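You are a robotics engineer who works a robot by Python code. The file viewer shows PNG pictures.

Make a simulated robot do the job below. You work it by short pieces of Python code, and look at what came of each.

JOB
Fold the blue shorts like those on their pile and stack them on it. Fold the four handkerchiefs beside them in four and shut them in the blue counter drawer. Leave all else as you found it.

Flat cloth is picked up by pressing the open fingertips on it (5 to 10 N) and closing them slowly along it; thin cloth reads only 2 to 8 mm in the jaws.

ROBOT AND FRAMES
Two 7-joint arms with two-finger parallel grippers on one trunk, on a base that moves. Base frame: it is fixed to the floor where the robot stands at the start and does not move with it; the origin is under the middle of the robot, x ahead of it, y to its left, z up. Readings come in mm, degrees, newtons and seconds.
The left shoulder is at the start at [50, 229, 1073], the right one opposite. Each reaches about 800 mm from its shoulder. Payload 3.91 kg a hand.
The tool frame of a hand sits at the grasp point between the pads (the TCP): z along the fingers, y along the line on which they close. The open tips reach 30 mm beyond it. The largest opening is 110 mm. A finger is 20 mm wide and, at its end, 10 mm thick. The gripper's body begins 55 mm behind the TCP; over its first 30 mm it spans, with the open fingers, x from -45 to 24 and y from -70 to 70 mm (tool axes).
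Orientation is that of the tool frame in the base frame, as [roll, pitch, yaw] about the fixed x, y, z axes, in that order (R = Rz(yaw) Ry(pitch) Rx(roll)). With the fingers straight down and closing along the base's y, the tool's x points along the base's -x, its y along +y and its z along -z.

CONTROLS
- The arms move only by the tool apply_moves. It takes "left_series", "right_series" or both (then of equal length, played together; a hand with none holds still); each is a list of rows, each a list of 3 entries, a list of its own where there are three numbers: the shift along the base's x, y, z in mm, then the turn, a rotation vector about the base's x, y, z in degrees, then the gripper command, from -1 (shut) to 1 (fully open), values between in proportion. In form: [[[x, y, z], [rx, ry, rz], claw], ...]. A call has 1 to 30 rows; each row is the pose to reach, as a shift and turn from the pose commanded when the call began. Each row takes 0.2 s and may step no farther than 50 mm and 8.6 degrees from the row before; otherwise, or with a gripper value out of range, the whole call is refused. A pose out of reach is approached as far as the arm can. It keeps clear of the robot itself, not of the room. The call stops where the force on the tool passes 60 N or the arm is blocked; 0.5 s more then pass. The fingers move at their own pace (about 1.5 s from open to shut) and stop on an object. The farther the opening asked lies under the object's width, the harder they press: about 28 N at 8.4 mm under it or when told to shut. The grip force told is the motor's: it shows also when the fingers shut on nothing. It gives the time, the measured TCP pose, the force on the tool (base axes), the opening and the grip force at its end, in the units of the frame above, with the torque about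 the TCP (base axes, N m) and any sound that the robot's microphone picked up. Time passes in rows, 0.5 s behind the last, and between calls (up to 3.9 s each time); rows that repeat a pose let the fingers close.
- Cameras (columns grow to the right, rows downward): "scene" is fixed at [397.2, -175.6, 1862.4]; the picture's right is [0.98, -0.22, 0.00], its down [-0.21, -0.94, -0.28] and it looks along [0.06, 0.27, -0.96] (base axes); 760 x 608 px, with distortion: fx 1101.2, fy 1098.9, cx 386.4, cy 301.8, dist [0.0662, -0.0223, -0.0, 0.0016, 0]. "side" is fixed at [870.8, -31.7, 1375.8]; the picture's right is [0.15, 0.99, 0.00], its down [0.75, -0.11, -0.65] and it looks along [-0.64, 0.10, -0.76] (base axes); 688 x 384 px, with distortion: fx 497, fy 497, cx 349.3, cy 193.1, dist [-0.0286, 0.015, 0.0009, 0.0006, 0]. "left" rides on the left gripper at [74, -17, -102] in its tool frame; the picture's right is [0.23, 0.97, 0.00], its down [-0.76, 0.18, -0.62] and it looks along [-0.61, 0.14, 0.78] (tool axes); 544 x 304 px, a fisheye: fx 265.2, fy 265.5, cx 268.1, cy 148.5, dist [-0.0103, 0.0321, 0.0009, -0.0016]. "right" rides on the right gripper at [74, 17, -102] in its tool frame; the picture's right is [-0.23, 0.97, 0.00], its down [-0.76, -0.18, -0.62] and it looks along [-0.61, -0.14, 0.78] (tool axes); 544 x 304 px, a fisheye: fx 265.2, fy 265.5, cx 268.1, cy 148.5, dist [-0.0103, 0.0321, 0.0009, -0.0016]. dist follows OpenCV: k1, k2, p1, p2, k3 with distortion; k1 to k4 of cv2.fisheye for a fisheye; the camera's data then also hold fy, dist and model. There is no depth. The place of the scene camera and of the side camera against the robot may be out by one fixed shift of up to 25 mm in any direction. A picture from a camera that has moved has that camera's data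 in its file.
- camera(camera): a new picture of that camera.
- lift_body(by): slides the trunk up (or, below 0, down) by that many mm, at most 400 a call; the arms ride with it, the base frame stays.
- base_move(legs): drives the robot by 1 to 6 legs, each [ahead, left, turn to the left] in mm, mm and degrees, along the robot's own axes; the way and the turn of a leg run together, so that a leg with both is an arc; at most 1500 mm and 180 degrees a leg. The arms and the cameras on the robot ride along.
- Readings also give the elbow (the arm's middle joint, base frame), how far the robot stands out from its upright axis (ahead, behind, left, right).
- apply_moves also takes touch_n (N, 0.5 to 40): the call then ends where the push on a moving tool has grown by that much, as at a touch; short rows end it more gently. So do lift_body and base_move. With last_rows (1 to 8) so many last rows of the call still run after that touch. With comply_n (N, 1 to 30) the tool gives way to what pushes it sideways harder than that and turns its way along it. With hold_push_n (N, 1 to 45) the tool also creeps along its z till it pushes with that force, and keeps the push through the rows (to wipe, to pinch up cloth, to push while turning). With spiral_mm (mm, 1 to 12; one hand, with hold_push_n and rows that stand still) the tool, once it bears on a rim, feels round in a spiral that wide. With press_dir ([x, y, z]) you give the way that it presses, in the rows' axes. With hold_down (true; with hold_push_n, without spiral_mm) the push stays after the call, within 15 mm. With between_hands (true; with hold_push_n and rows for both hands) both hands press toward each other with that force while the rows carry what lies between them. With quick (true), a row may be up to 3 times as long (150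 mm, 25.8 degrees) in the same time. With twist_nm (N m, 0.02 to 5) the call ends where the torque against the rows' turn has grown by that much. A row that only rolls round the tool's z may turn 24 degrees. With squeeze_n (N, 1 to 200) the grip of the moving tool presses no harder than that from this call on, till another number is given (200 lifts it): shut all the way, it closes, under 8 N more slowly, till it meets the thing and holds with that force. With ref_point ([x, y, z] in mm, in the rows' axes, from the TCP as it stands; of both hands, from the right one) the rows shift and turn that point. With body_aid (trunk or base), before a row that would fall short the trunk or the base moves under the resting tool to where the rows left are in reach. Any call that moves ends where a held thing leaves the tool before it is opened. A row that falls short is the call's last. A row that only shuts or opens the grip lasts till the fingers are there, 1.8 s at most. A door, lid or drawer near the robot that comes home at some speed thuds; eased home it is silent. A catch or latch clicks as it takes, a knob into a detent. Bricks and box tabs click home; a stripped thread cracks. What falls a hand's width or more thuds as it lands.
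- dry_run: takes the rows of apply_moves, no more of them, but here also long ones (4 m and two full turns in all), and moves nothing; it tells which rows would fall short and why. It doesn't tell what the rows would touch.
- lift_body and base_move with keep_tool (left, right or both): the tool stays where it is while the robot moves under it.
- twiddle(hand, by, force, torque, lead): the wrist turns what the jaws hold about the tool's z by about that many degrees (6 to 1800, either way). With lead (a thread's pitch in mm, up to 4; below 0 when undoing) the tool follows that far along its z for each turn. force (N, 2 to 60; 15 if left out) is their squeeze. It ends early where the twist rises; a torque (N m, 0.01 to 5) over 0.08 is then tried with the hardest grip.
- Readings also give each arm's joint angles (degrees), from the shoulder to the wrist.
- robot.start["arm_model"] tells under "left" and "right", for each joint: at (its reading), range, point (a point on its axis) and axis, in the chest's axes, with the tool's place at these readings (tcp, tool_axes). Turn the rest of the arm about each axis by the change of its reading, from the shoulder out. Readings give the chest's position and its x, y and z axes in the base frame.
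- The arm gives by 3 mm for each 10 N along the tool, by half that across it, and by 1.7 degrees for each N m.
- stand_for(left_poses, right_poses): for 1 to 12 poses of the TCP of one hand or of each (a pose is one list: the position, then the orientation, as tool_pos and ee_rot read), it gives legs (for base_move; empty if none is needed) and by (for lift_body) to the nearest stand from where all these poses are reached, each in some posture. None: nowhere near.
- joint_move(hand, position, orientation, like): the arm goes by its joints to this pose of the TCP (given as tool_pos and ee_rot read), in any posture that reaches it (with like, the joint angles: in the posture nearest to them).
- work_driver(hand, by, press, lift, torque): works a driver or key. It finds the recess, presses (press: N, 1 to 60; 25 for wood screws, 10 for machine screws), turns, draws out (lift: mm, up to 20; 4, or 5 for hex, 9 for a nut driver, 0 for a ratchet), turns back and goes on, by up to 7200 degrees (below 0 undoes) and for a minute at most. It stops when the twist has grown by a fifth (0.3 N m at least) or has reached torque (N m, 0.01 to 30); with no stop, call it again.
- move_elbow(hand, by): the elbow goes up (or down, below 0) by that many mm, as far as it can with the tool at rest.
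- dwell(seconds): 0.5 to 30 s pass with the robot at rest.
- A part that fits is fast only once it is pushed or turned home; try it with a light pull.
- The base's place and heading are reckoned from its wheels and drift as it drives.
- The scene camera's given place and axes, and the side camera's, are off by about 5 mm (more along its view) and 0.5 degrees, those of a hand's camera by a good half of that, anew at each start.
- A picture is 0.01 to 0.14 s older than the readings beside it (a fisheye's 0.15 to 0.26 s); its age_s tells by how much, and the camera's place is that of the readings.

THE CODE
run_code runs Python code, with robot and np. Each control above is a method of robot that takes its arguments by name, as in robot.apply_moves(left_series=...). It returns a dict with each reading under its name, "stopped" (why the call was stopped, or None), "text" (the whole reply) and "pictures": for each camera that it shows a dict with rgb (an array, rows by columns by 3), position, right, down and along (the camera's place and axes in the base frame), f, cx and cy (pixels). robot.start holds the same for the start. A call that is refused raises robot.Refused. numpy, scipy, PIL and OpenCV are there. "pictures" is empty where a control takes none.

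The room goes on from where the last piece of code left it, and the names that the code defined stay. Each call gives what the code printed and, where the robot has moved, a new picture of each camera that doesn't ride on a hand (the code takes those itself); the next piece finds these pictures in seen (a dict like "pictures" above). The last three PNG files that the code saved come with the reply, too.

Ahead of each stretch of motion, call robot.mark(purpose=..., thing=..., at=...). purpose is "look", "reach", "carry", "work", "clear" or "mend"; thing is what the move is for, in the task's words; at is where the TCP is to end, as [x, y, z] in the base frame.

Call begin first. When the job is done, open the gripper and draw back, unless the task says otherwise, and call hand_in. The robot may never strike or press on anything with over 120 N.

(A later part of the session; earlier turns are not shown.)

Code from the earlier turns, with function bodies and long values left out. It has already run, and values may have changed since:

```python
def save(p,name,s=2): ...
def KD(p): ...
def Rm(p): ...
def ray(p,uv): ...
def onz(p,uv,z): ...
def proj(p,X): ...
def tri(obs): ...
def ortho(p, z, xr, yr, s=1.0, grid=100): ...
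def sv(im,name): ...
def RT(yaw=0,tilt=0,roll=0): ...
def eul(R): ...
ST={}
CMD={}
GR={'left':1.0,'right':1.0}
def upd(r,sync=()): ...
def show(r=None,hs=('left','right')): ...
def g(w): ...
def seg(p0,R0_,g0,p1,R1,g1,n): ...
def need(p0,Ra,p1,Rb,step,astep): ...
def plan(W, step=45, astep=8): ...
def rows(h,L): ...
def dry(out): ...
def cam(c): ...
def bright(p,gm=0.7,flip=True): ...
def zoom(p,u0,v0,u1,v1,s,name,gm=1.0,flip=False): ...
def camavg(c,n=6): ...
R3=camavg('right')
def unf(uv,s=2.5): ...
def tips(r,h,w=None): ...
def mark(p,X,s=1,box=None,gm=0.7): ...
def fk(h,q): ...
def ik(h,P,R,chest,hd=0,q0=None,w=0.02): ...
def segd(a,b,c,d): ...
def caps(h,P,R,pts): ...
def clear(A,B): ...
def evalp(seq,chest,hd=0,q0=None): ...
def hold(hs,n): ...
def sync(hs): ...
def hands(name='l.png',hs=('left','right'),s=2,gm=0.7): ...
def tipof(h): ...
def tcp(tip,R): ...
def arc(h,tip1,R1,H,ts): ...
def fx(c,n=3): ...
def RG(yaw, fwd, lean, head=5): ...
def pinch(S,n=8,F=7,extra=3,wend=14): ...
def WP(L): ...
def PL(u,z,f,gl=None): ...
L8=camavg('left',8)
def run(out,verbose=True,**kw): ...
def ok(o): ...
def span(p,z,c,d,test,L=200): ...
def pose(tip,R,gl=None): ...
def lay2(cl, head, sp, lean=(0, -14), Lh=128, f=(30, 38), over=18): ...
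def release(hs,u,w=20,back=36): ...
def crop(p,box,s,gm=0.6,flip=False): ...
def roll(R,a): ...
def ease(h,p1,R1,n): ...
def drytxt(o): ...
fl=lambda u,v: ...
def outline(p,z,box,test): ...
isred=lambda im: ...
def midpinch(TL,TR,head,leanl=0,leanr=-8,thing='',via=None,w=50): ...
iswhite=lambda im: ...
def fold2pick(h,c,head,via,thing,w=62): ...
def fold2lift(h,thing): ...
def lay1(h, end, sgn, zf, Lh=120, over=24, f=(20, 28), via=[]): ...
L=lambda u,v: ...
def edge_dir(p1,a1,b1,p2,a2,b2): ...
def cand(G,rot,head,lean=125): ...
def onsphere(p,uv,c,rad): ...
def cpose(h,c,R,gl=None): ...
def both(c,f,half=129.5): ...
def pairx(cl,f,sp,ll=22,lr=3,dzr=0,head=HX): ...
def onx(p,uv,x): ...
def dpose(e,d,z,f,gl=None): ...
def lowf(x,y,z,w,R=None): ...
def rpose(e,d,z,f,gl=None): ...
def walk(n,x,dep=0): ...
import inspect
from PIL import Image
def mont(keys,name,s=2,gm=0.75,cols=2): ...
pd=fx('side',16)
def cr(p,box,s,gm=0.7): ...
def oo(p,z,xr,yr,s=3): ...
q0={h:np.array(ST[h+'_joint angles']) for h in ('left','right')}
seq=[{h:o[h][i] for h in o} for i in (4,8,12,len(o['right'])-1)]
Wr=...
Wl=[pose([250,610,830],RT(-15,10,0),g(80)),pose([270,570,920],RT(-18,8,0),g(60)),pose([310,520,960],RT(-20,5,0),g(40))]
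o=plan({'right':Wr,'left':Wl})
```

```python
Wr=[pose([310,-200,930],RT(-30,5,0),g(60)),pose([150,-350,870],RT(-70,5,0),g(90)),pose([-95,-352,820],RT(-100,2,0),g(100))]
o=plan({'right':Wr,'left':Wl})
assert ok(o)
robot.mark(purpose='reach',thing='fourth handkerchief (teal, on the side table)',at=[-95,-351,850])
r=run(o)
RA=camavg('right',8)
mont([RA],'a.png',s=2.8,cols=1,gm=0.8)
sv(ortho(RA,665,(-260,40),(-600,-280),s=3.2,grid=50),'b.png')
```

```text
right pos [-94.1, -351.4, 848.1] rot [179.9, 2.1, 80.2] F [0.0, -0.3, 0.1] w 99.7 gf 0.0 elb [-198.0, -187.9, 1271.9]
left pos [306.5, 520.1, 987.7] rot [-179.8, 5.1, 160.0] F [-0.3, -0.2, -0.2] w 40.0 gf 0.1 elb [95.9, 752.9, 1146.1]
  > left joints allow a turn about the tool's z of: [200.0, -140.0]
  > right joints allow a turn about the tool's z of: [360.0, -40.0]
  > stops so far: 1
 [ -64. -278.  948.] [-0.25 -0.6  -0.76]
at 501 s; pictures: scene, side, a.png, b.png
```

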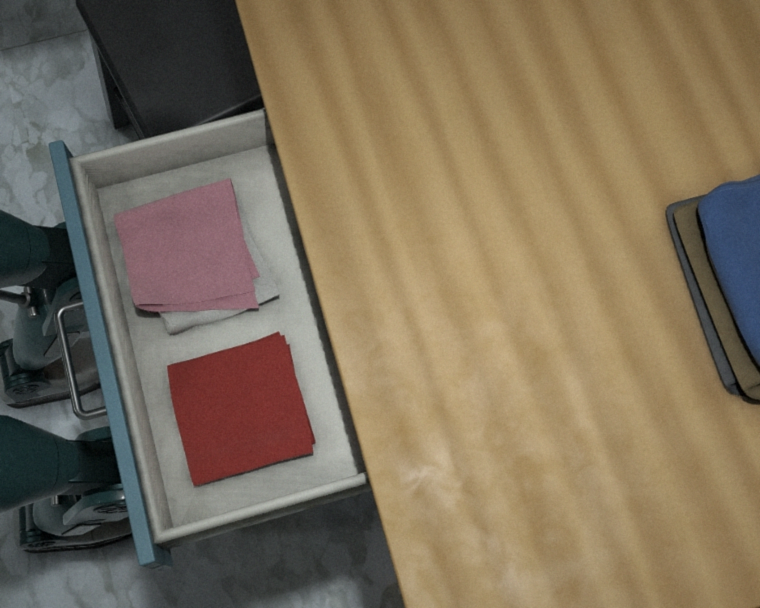

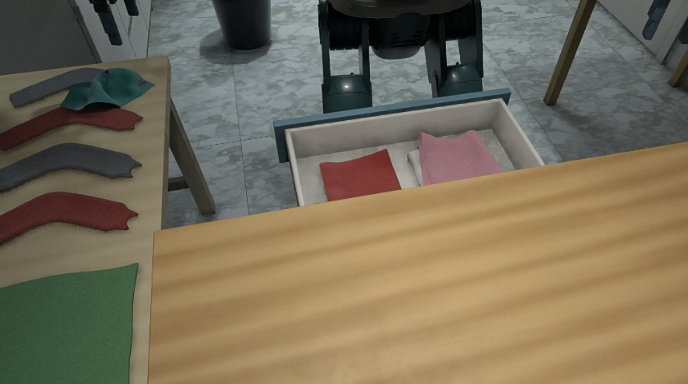

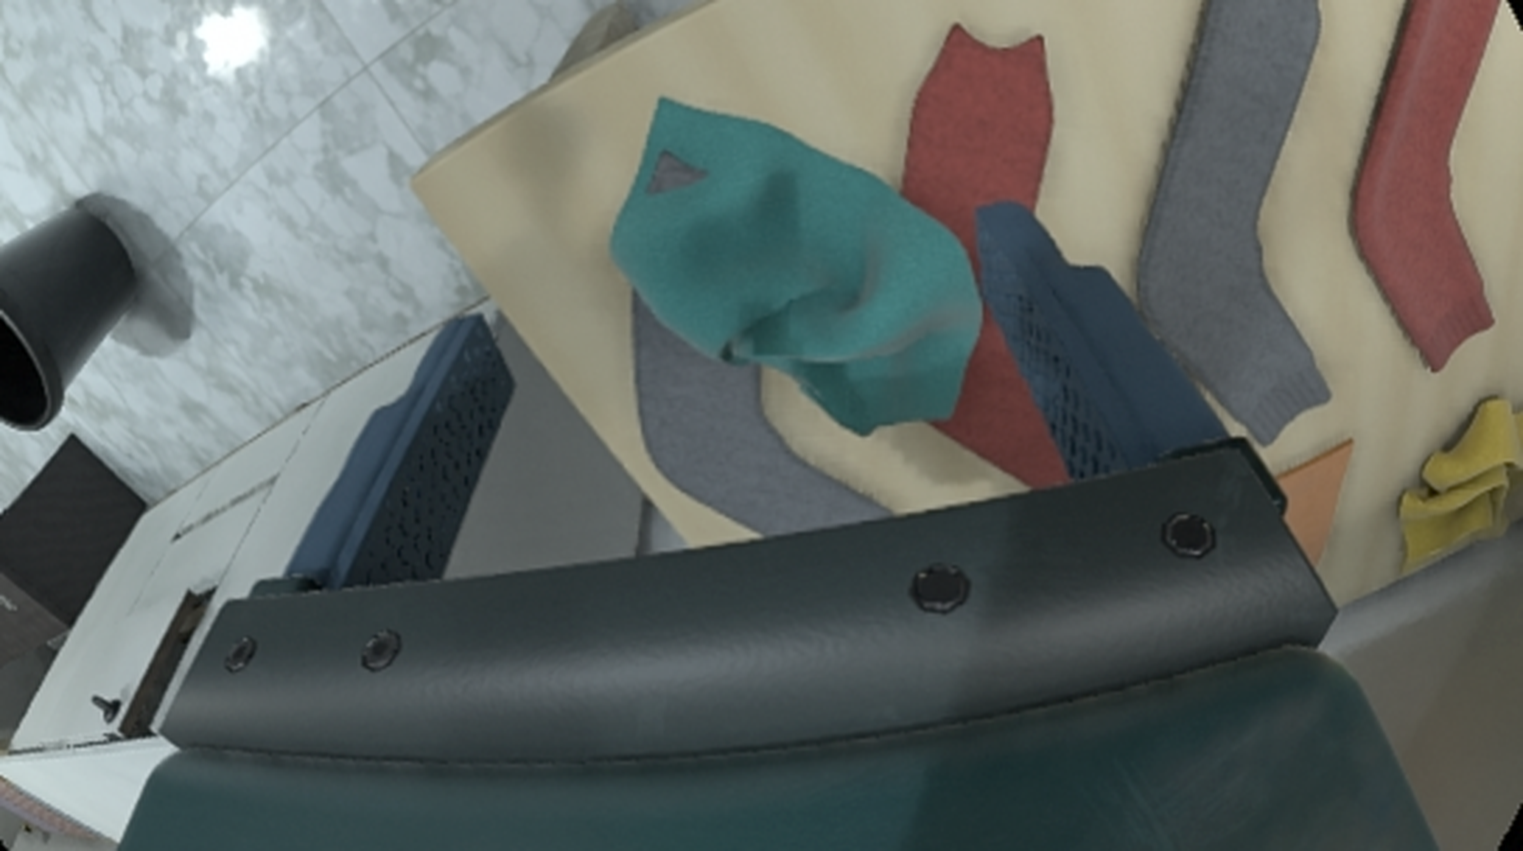

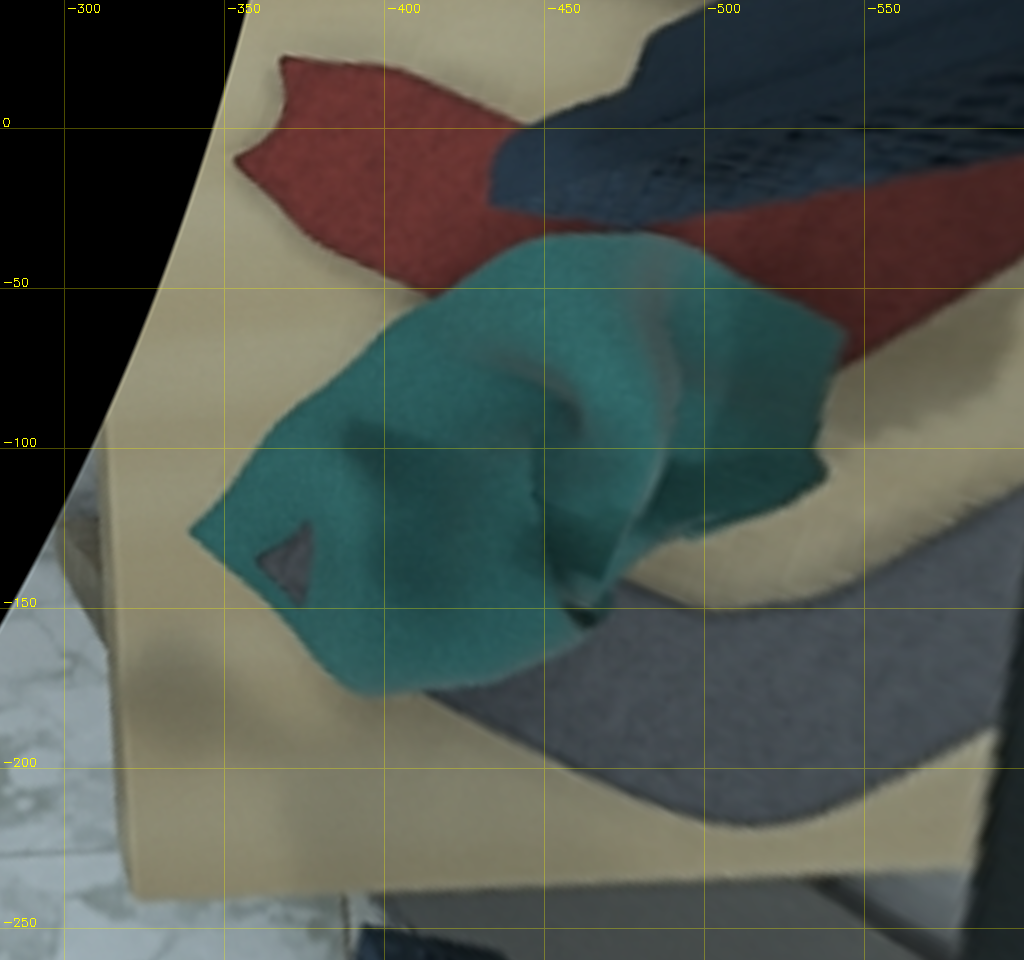

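```python
k=2.8
pts={'P':((662,97),(111.5,69.6),(155,85)),
'Q':((952,418),(163.7,114.4),(60.4,105.4)),
'poke_tip':((665,151),(90+181/8,50+215/8),(40+745/7,50+226/7)),
'redtipA':((957,23),(90+435/8,50+28/8),(40+720/7,50+474/7)),
'redtipB':((1043,35),(90+537/8,50+24/8),(40+661/7,50+551/7)),
'tablecorner':((412,181),(142/1.7,138/1.7),(40+893/7,50+40/7)),
'slit':((725,350),(123.1,104.4),(106.9,72.1))}
for n,(a,b,c) in pts.items():
    a=(a[0]/k-0.3,a[1]/k-0.3)
    print(n,tri([(RA,a),(R3,b)]),tri([(RA,a),(pd,c)]))
A=cr(RA,(200,15,370,170),7,gm=0.85)
Image.fromarray(A).save('a.png')
Image.fromarray(cr(L8,(180,0,390,160),6,gm=0.85)).save('b.png')
```

```text
P (array([-125.2, -336.6,  662.3]), [3.3, 3.3]) (array([-129.9, -345.7,  643.5]), [1.6, 1.6])
Q (array([ -60. , -522.3,  682.4]), [5.0, 5.0]) (array([ -61.9, -540.7,  665.2]), [2.8, 2.8])
poke_tip (array([-131.8, -355.1,  669.8]), [3.9, 3.9]) (array([-138.8, -366.3,  647. ]), [0.6, 0.6])
redtipA (array([  -8.3, -350.3,  662.1]), [3.6, 3.6]) (array([  -6.4, -357.9,  650.5]), [0.8, 0.8])
redtipB (array([  24.1, -365.9,  662.5]), [2.8, 2.8]) (array([  27.3, -372.4,  650.8]), [0.1, 0.1])
tablecorner (array([-236.4, -316.5,  665.2]), [5.9, 5.9]) (array([-254.7, -328.4,  638.7]), [2.1, 2.1])
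slit (array([-138.6, -432.4,  700.3]), [4.7, 4.7]) (array([-147.7, -448.7,  679.7]), [1.5, 1.5])
at 501 s; pictures: a.png, b.png
```

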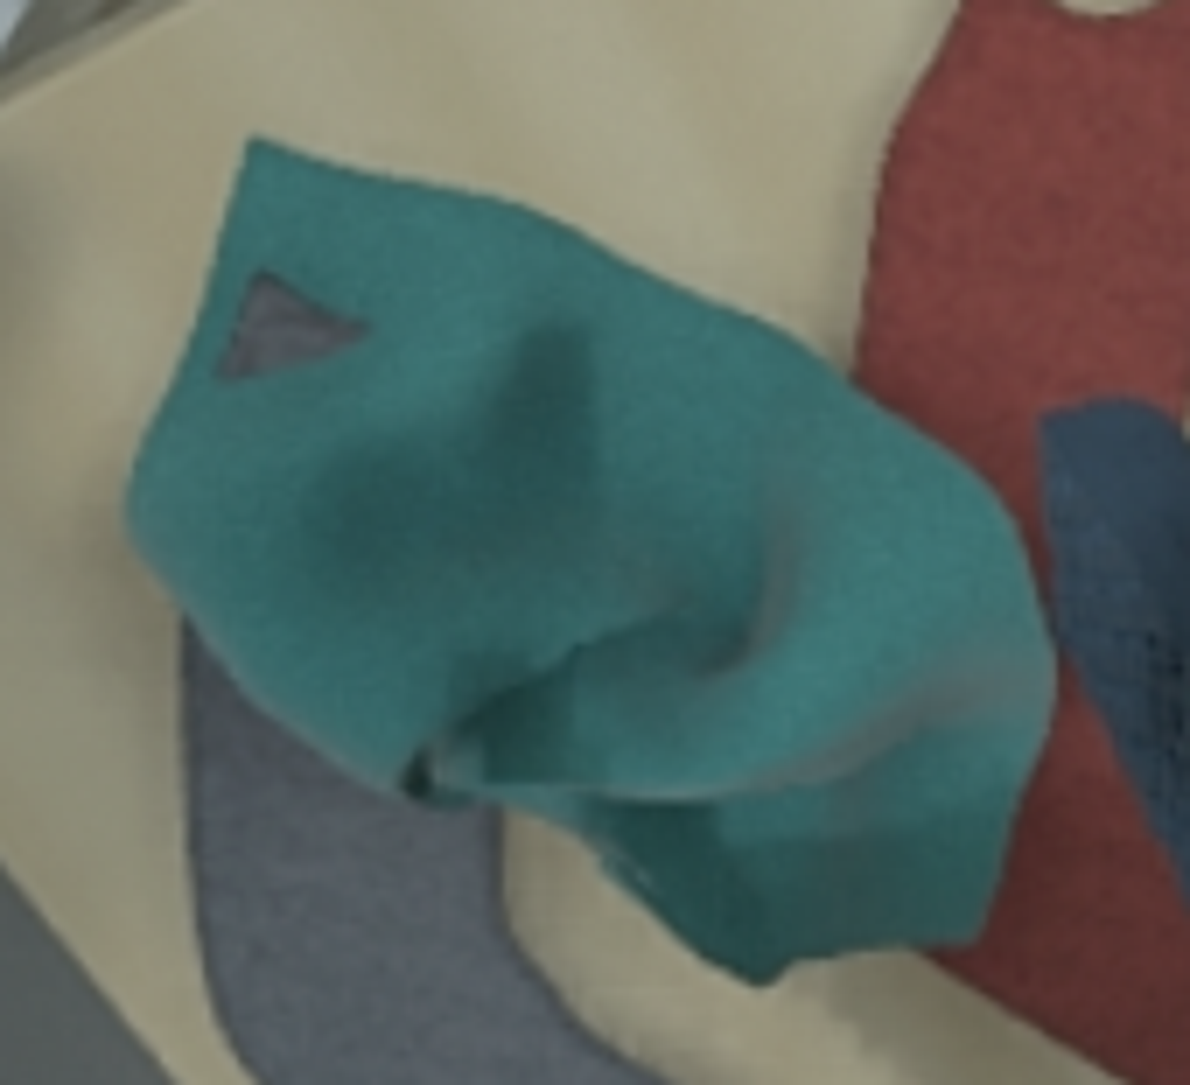

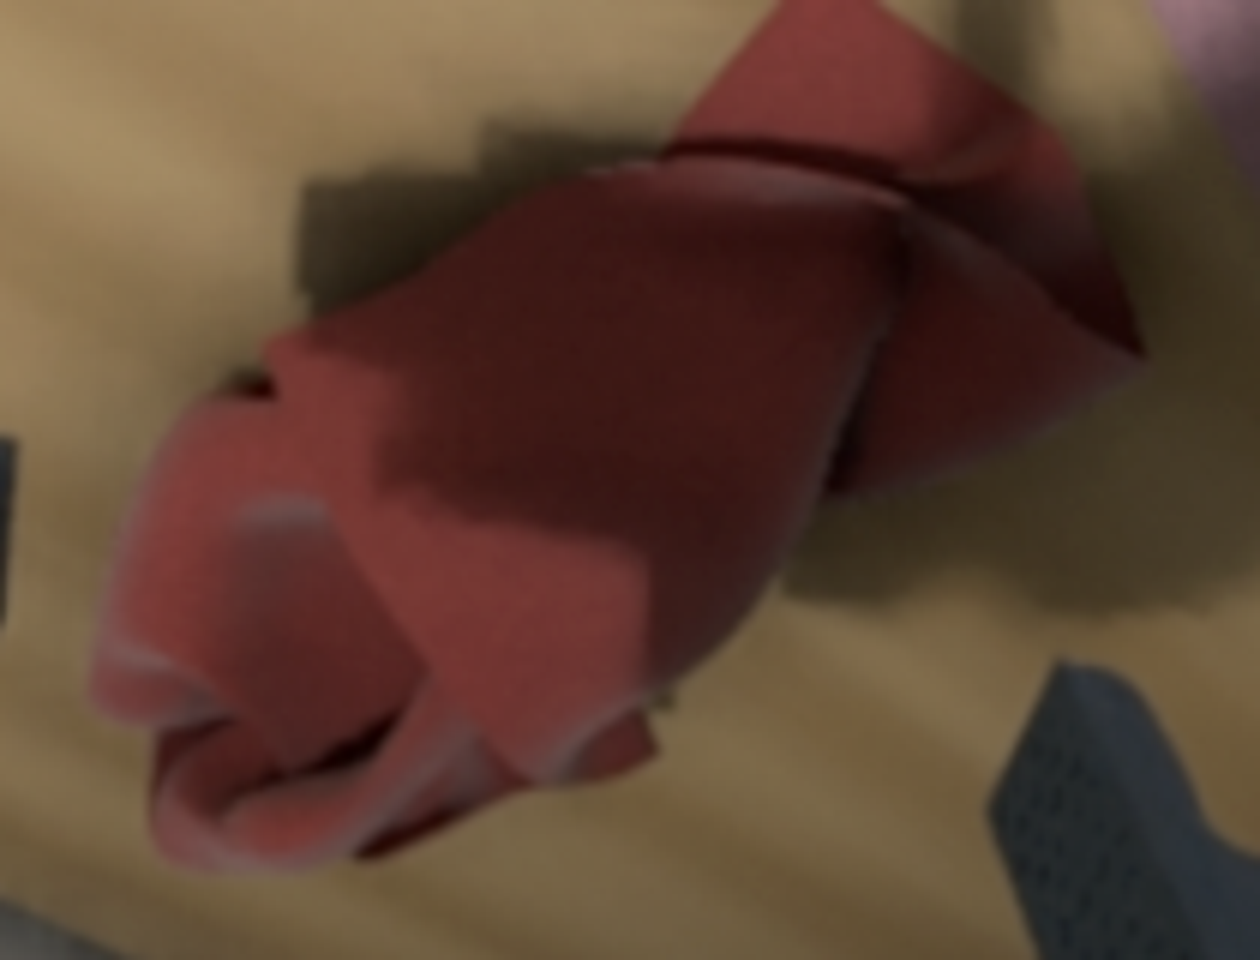

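```python
Pc=np.array([-126.,-339.]); u=np.array([0.72,-0.69]); nn=np.array([-0.69,-0.72])
c=Pc+17*u+3*nn
o=plan({'right':[pose([c[0],c[1],715],RT(-134,0,0),g(24))]},step=25,astep=5)
assert ok(o)
robot.mark(purpose='reach',thing='fourth handkerchief (teal), its corner',at=[c[0],c[1],690])
r=run(o)
RB_=camavg('right',8)
mont([RB_],'a.png',s=2.8,cols=1,gm=0.8)
sv(ortho(RB_,658,(-200,-40),(-440,-290),s=6,grid=20),'b.png')
```

```text
right pos [-115.2, -353.4, 742.8] rot [-180.0, 0.1, 46.0] F [0.0, -0.4, 0.3] w 24.1 gf 0.0 elb [-150.1, -256.9, 1215.2]
  > right joints allow a turn about the tool's z of: [360.0, -80.0]
  > stops so far: 1
 [ -52. -312.  846.] [-0.53 -0.34 -0.78]
at 503 s; pictures: scene, side, a.png, b.png
```

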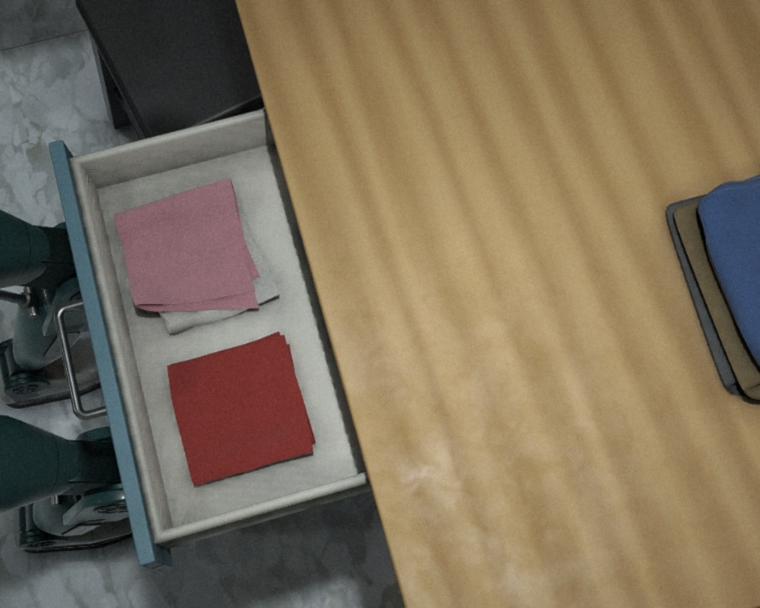

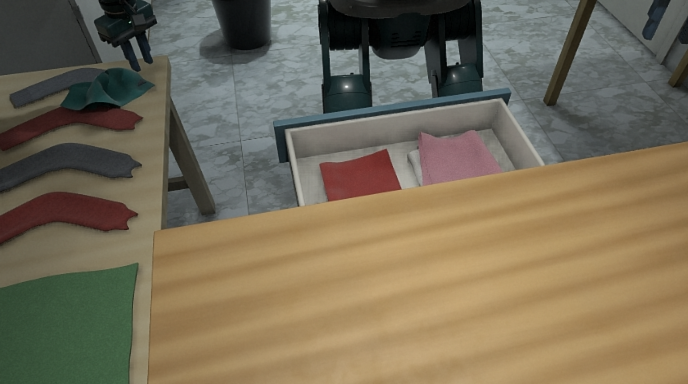

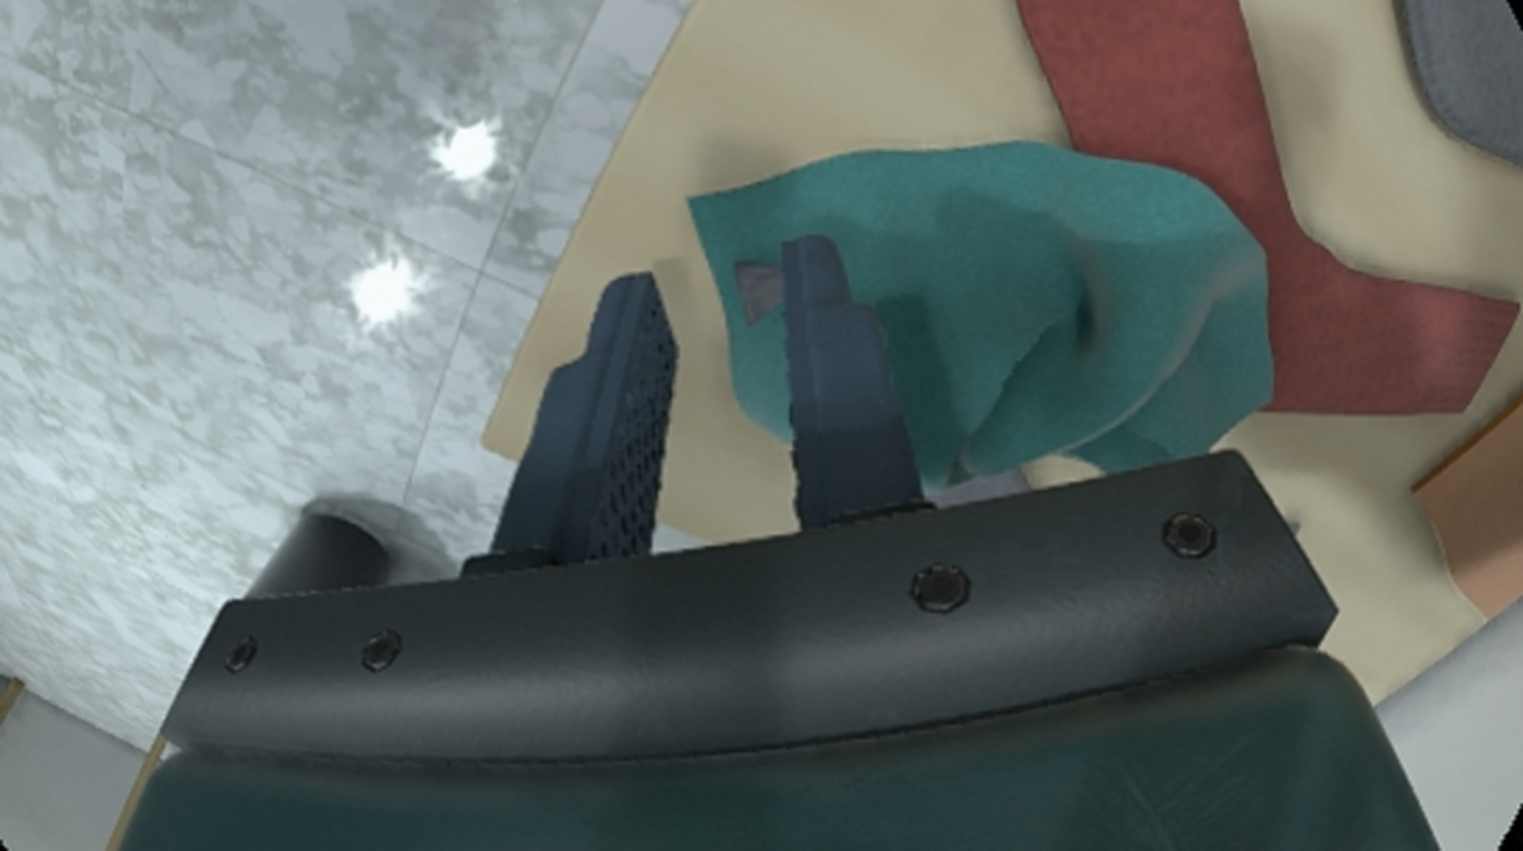

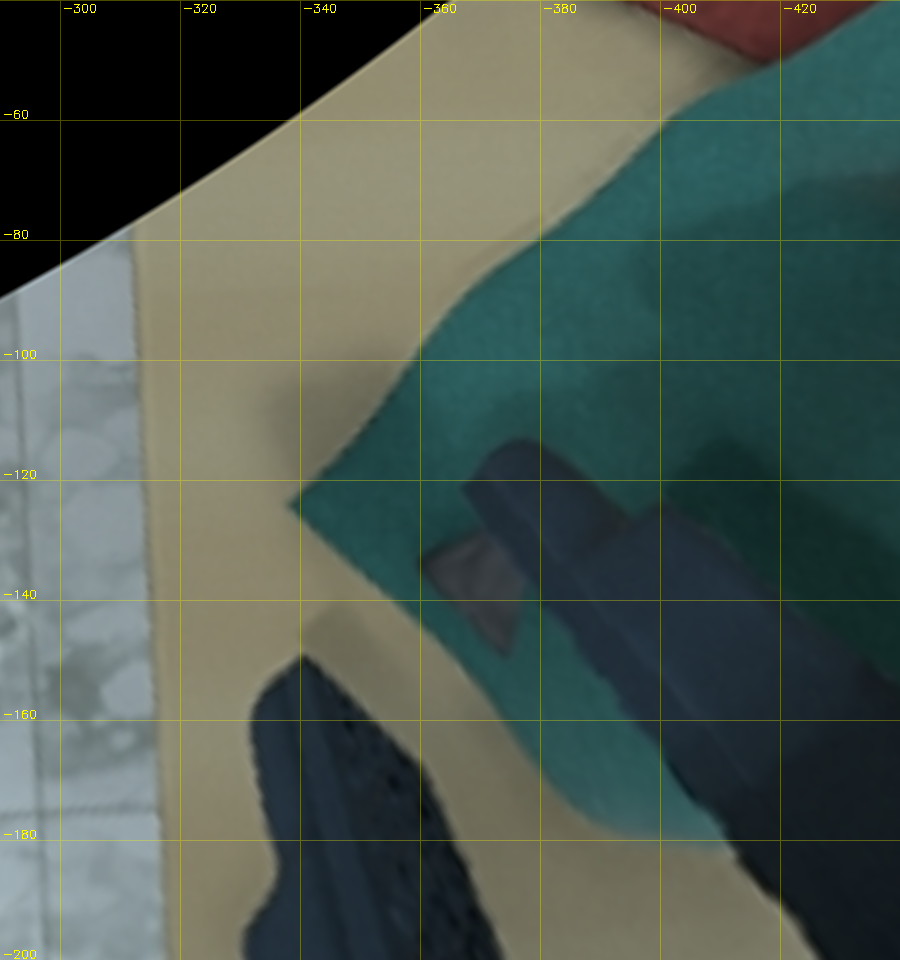

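```python
print(tri([(RB_,(688/2.8-.3,198/2.8-.3)),(RA,(662/2.8-.3,97/2.8-.3))]))
Pc=np.array([-125.5,-339.5]); c=Pc+18*u+3*nn
o=plan({'right':[pose([c[0],c[1],672],RT(-134,0,0),g(24))]},step=15)
r=run(o)
r=run(hold(('right',),7),hold_push_n=6,press_dir=[0,0,-1])
print(r['right_tool_pos'],r['right_force'],r['right_moment'])
RC=camavg('right',4)
mont([RC],'a.png',s=2.8,cols=1,gm=0.8)
```

```text
(array([-127.8, -341. ,  650.2]), [1.8, 1.8])
right pos [-113.5, -354.7, 700.1] rot [-180.0, 0.0, 45.9] F [0.0, -0.2, 0.2] w 24.1 gf 0.0 elb [-165.1, -258.0, 1169.9]
  > right joints allow a turn about the tool's z of: [270.0, -80.0]
  > stops so far: 1
right pos [-113.7, -354.0, 688.4] rot [-179.9, 0.0, 45.9] F [-0.1, -0.4, 0.0] w 24.1 gf 0.1 elb [-189.0, -243.1, 1146.9]
  > right joints allow a turn about the tool's z of: [260.0, -80.0]
  > stops so far: 1
[-113.7, -354.0, 688.4] [-0.1, -0.4, 0.0] [0.05, -0.02, -0.01]
 [ -50. -313.  792.] [-0.53 -0.34 -0.78]
at 506 s; pictures: scene, side, a.png
```

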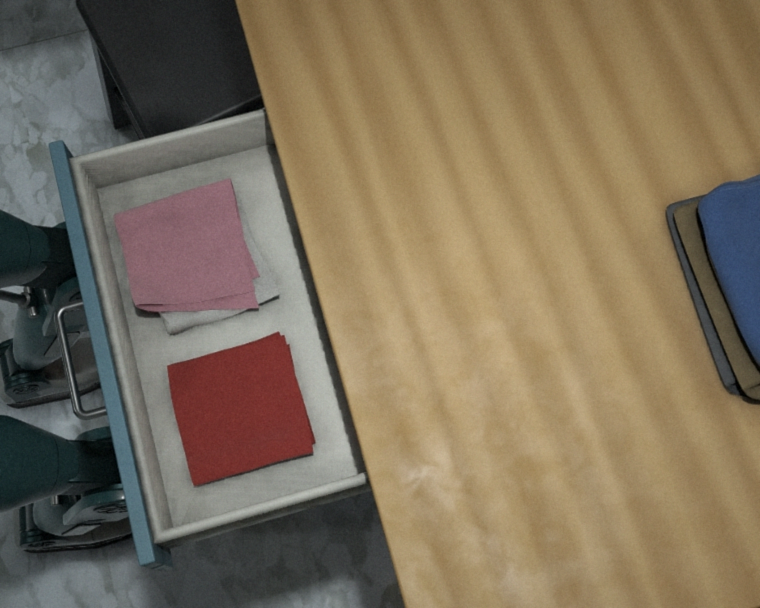

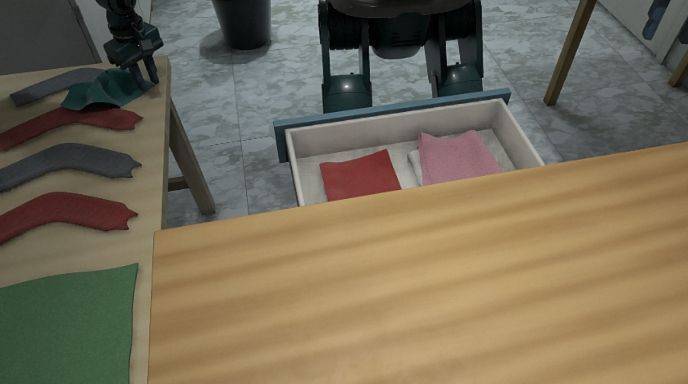

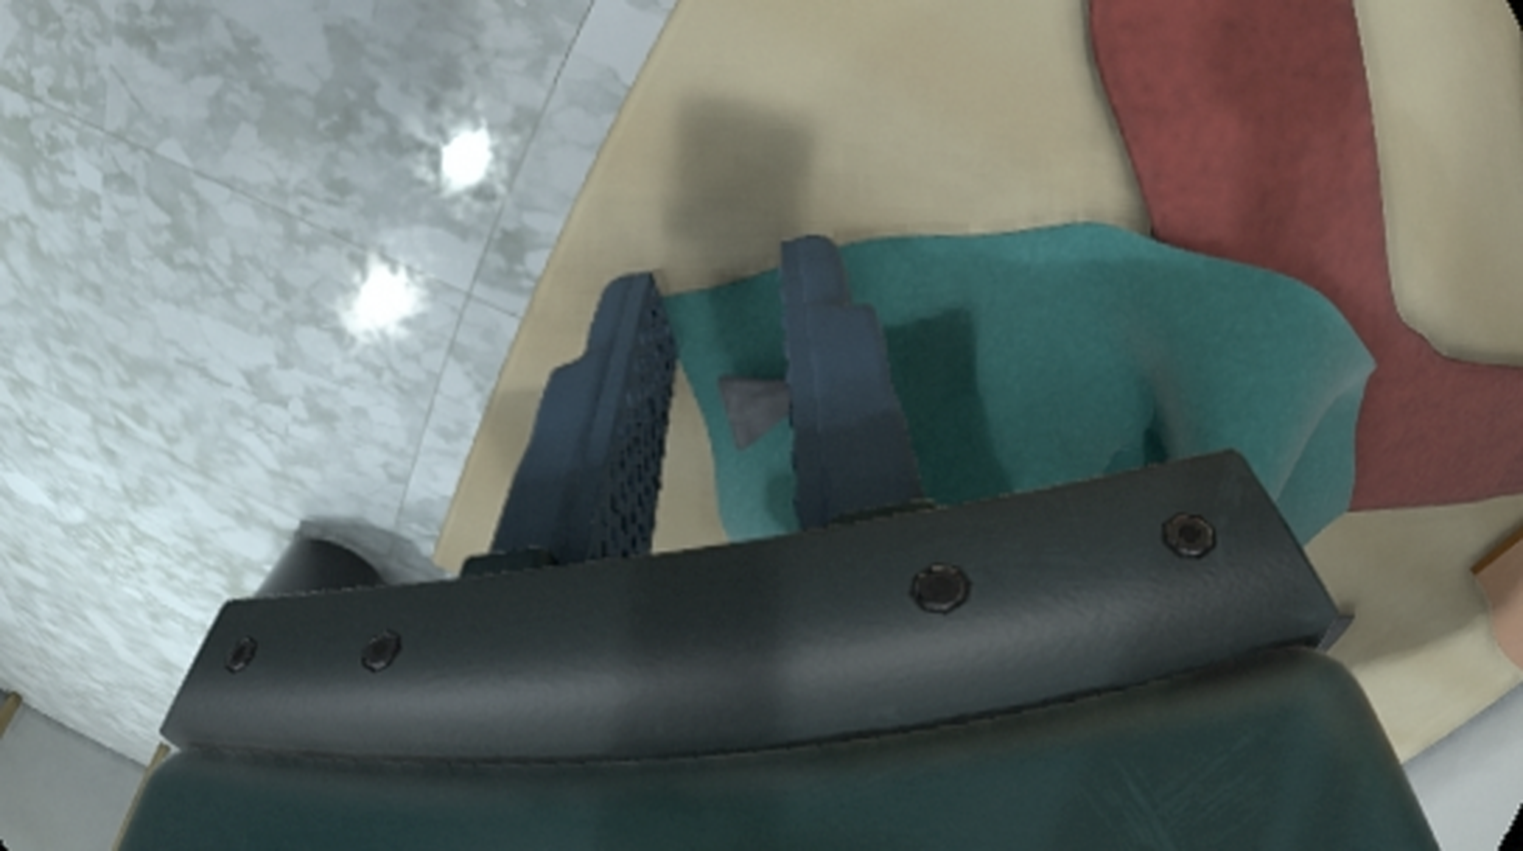

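```python
f=lambda x,y:(x/2.8-.3,y/2.8-.3)
print('poke tip',tri([(RC,f(720,378)),(RB_,f(735,262)),(RA,f(665,151))]))
print('poke c2',tri([(RC,f(739,448)),(RB_,f(750,325)),(RA,f(645,194))]))
print('P',tri([(RC,f(660,297)),(RB_,f(688,198)),(RA,f(662,97))]))
print('table corner',tri([(RC,f(433,562)),(RB_,f(483,443)),(RA,f(412,181))]))
print(r['text'][:1500]); print(CMD['right'][0])
```

```text
poke tip (array([-136.3, -360.9,  655.1]), [1.7, 1.4, 2.4])
poke c2 (array([-153.9, -376.9,  651.5]), [1.6, 1.4, 1.7])
P (array([-127.4, -339.9,  651.8]), [1.6, 1.2, 2.4])
table corner (array([-244.5, -321.7,  654.1]), [1.7, 1.3, 2.4])
clock: 505.8
left_tool_pos: [306.4, 520.1, 987.8]
left_ee_rot: [-179.8, 5.1, 160.0]
left_force: [-0.4, -0.2, -0.2]
left_mean force: [-0.22, -0.18, -0.12]
left_moment: [-0.01, -0.06, 0.01]
left_gripper_width: 40.0
left_grip_force: 0.0
left_joint angles: [98.6, 77.1, -89.8, 129.9, 94.4, -91.0, 33.0]
left_elbow: [95.9, 752.9, 1146.1]
right_tool_pos: [-113.7, -354.0, 688.4]
right_ee_rot: [-179.9, 0.0, 45.9]
right_force: [-0.1, -0.4, 0.0]
right_mean force: [-0.06, -0.3, -0.07]
right_moment: [0.05, -0.02, -0.01]
right_gripper_width: 24.1
right_grip_force: 0.1
right_joint angles: [80.9, 131.2, -147.6, 92.5, -81.4, 25.9, -93.4]
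right_elbow: [-189.0, -243.1, 1146.9]
right joints allow a turn about the tool's z of: [260.0, -80.0]
trunk travel left (down, up): [-352.0, 151.0]
robot x, y, heading: [-40.8, 226.6, -0.3]
stands out: [390.0, 300.0, 590.0, 640.0]
chest position: [-42.1, 226.4, 1133.1]
chest axes: [[1.0, -0.0006, 0.0001], [0.0006, 1.0, 0.0], [-0.0001, 0.0, 1.0]]
stops so far: 1
[-114.61 -354.08  702.  ]
at 506 s; pictures: none, as the robot has not moved
```

```python
robot.mark(purpose='work',thing='fourth handkerchief (teal), pinch its corner',at=[-114,-354,681])
rows=[[[0,0,-min(2*(i+1),4)],[0,0,0],g(24)] for i in range(6)]
r=robot.apply_moves(right_series=rows,hold_push_n=7,press_dir=[0,0,-1])
print(r['right_tool_pos'],r['right_force'],r['right_moment'],r['stopped'])
if r['right_force'][2]>3.5:
    rows=[[[0,0,0],[0,0,0],g(w)] for w in (21,21,17.5,17.5,14,14)]+[[[0,0,0],[0,0,0],-1.0]]*4
    r=robot.apply_moves(right_series=rows,hold_push_n=7,press_dir=[0,0,-1])
    print(r['right_tool_pos'],r['right_force'],r['right_moment'],r['right_gripper_width'],r['right_grip_force'],r['stopped'])
    GR['right']=-1.0
ST.update({k:v for k,v in r.items() if k!='pictures'})
RD=camavg('right',4)
mont([RD],'a.png',s=2.8,cols=1,gm=0.8)
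```

```text
[-113.4, -354.3, 681.8] [0.0, 0.3, 5.9] [-0.02, -0.03, 0.0] None
[-113.4, -355.2, 681.9] [0.6, 0.0, 6.2] [0.02, 0.04, 0.0] 0.0 22.1 None
 [ -50. -314.  785.] [-0.53 -0.34 -0.78]
at 511 s; pictures: scene, side, a.png
```

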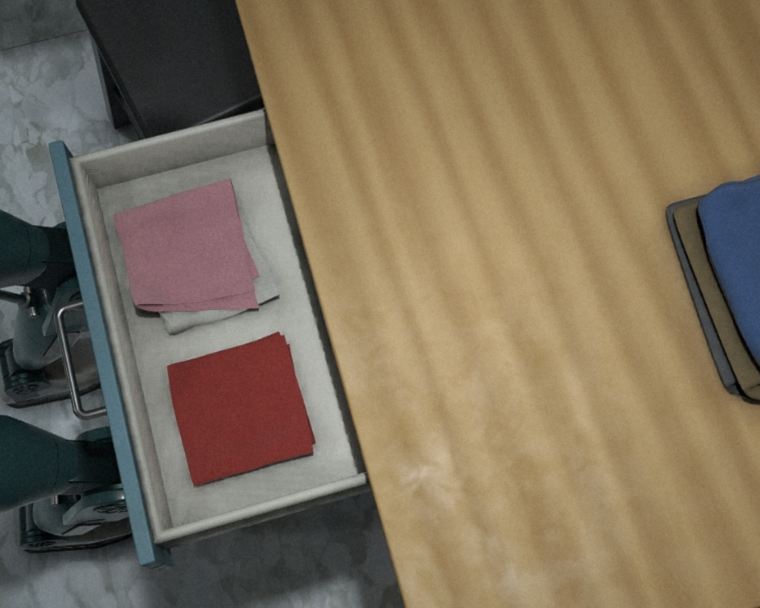

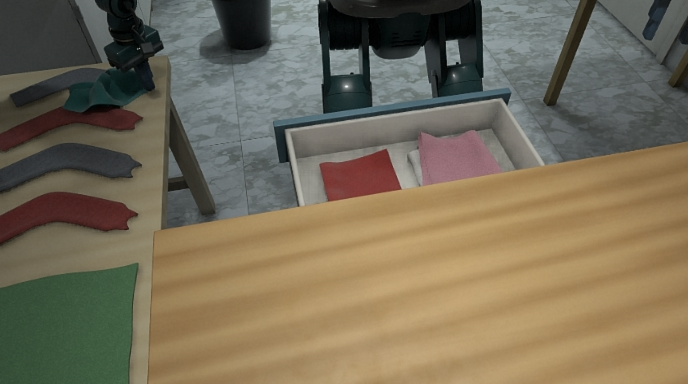

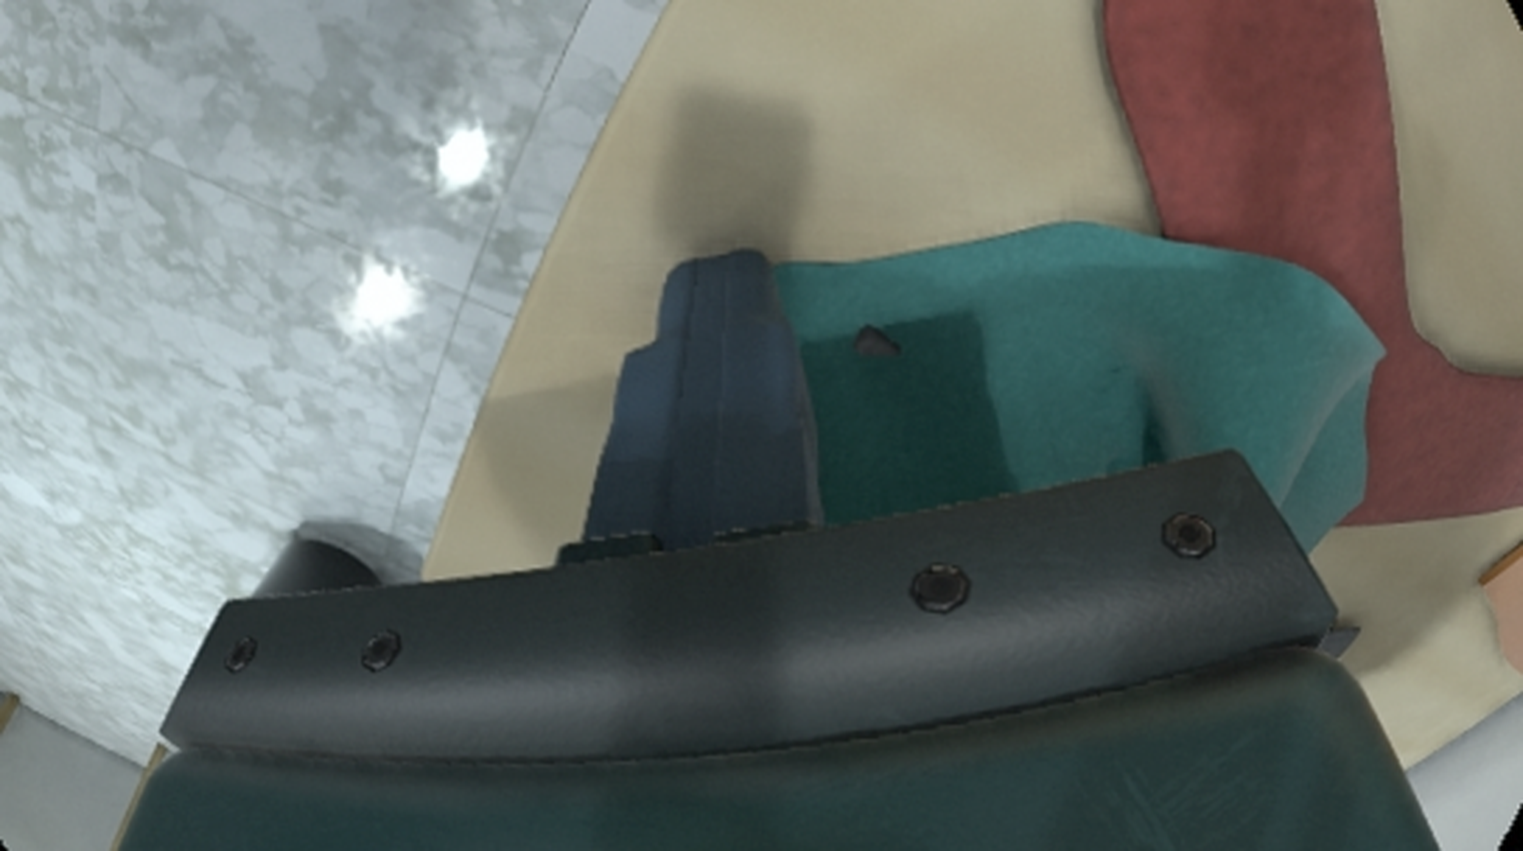

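```python
pd2=fx('side',8)
robot.mark(purpose='mend',thing='fourth handkerchief (teal), missed pinch',at=[-113,-355,712])
r=robot.apply_moves(right_series=[[[0,0,8],[0,0,0],-1.0],[[0,0,20],[0,0,0],g(20)],[[0,0,32],[0,0,0],g(36)],[[0,0,32],[0,0,0],g(36)]])
ST.update({k:v for k,v in r.items() if k!='pictures'})
print(r['right_tool_pos'],r['right_gripper_width'])
RE=camavg('right',6); pd3=fx('side',8)
mont([RE],'a.png',s=2.8,cols=1,gm=0.8)
box=(0,50,175,140)
Image.fromarray(np.vstack([cr(pd,box,6),cr(pd3,box,6)])).save('b.png')
sv(ortho(RE,653,(-200,-40),(-440,-290),s=6,grid=20),'c.png')
```

```text
[-114.8, -354.6, 711.1] 36.1
 [ -52. -313.  814.] [-0.53 -0.34 -0.78]
at 512 s; pictures: scene, side, a.png, b.png, c.png
```

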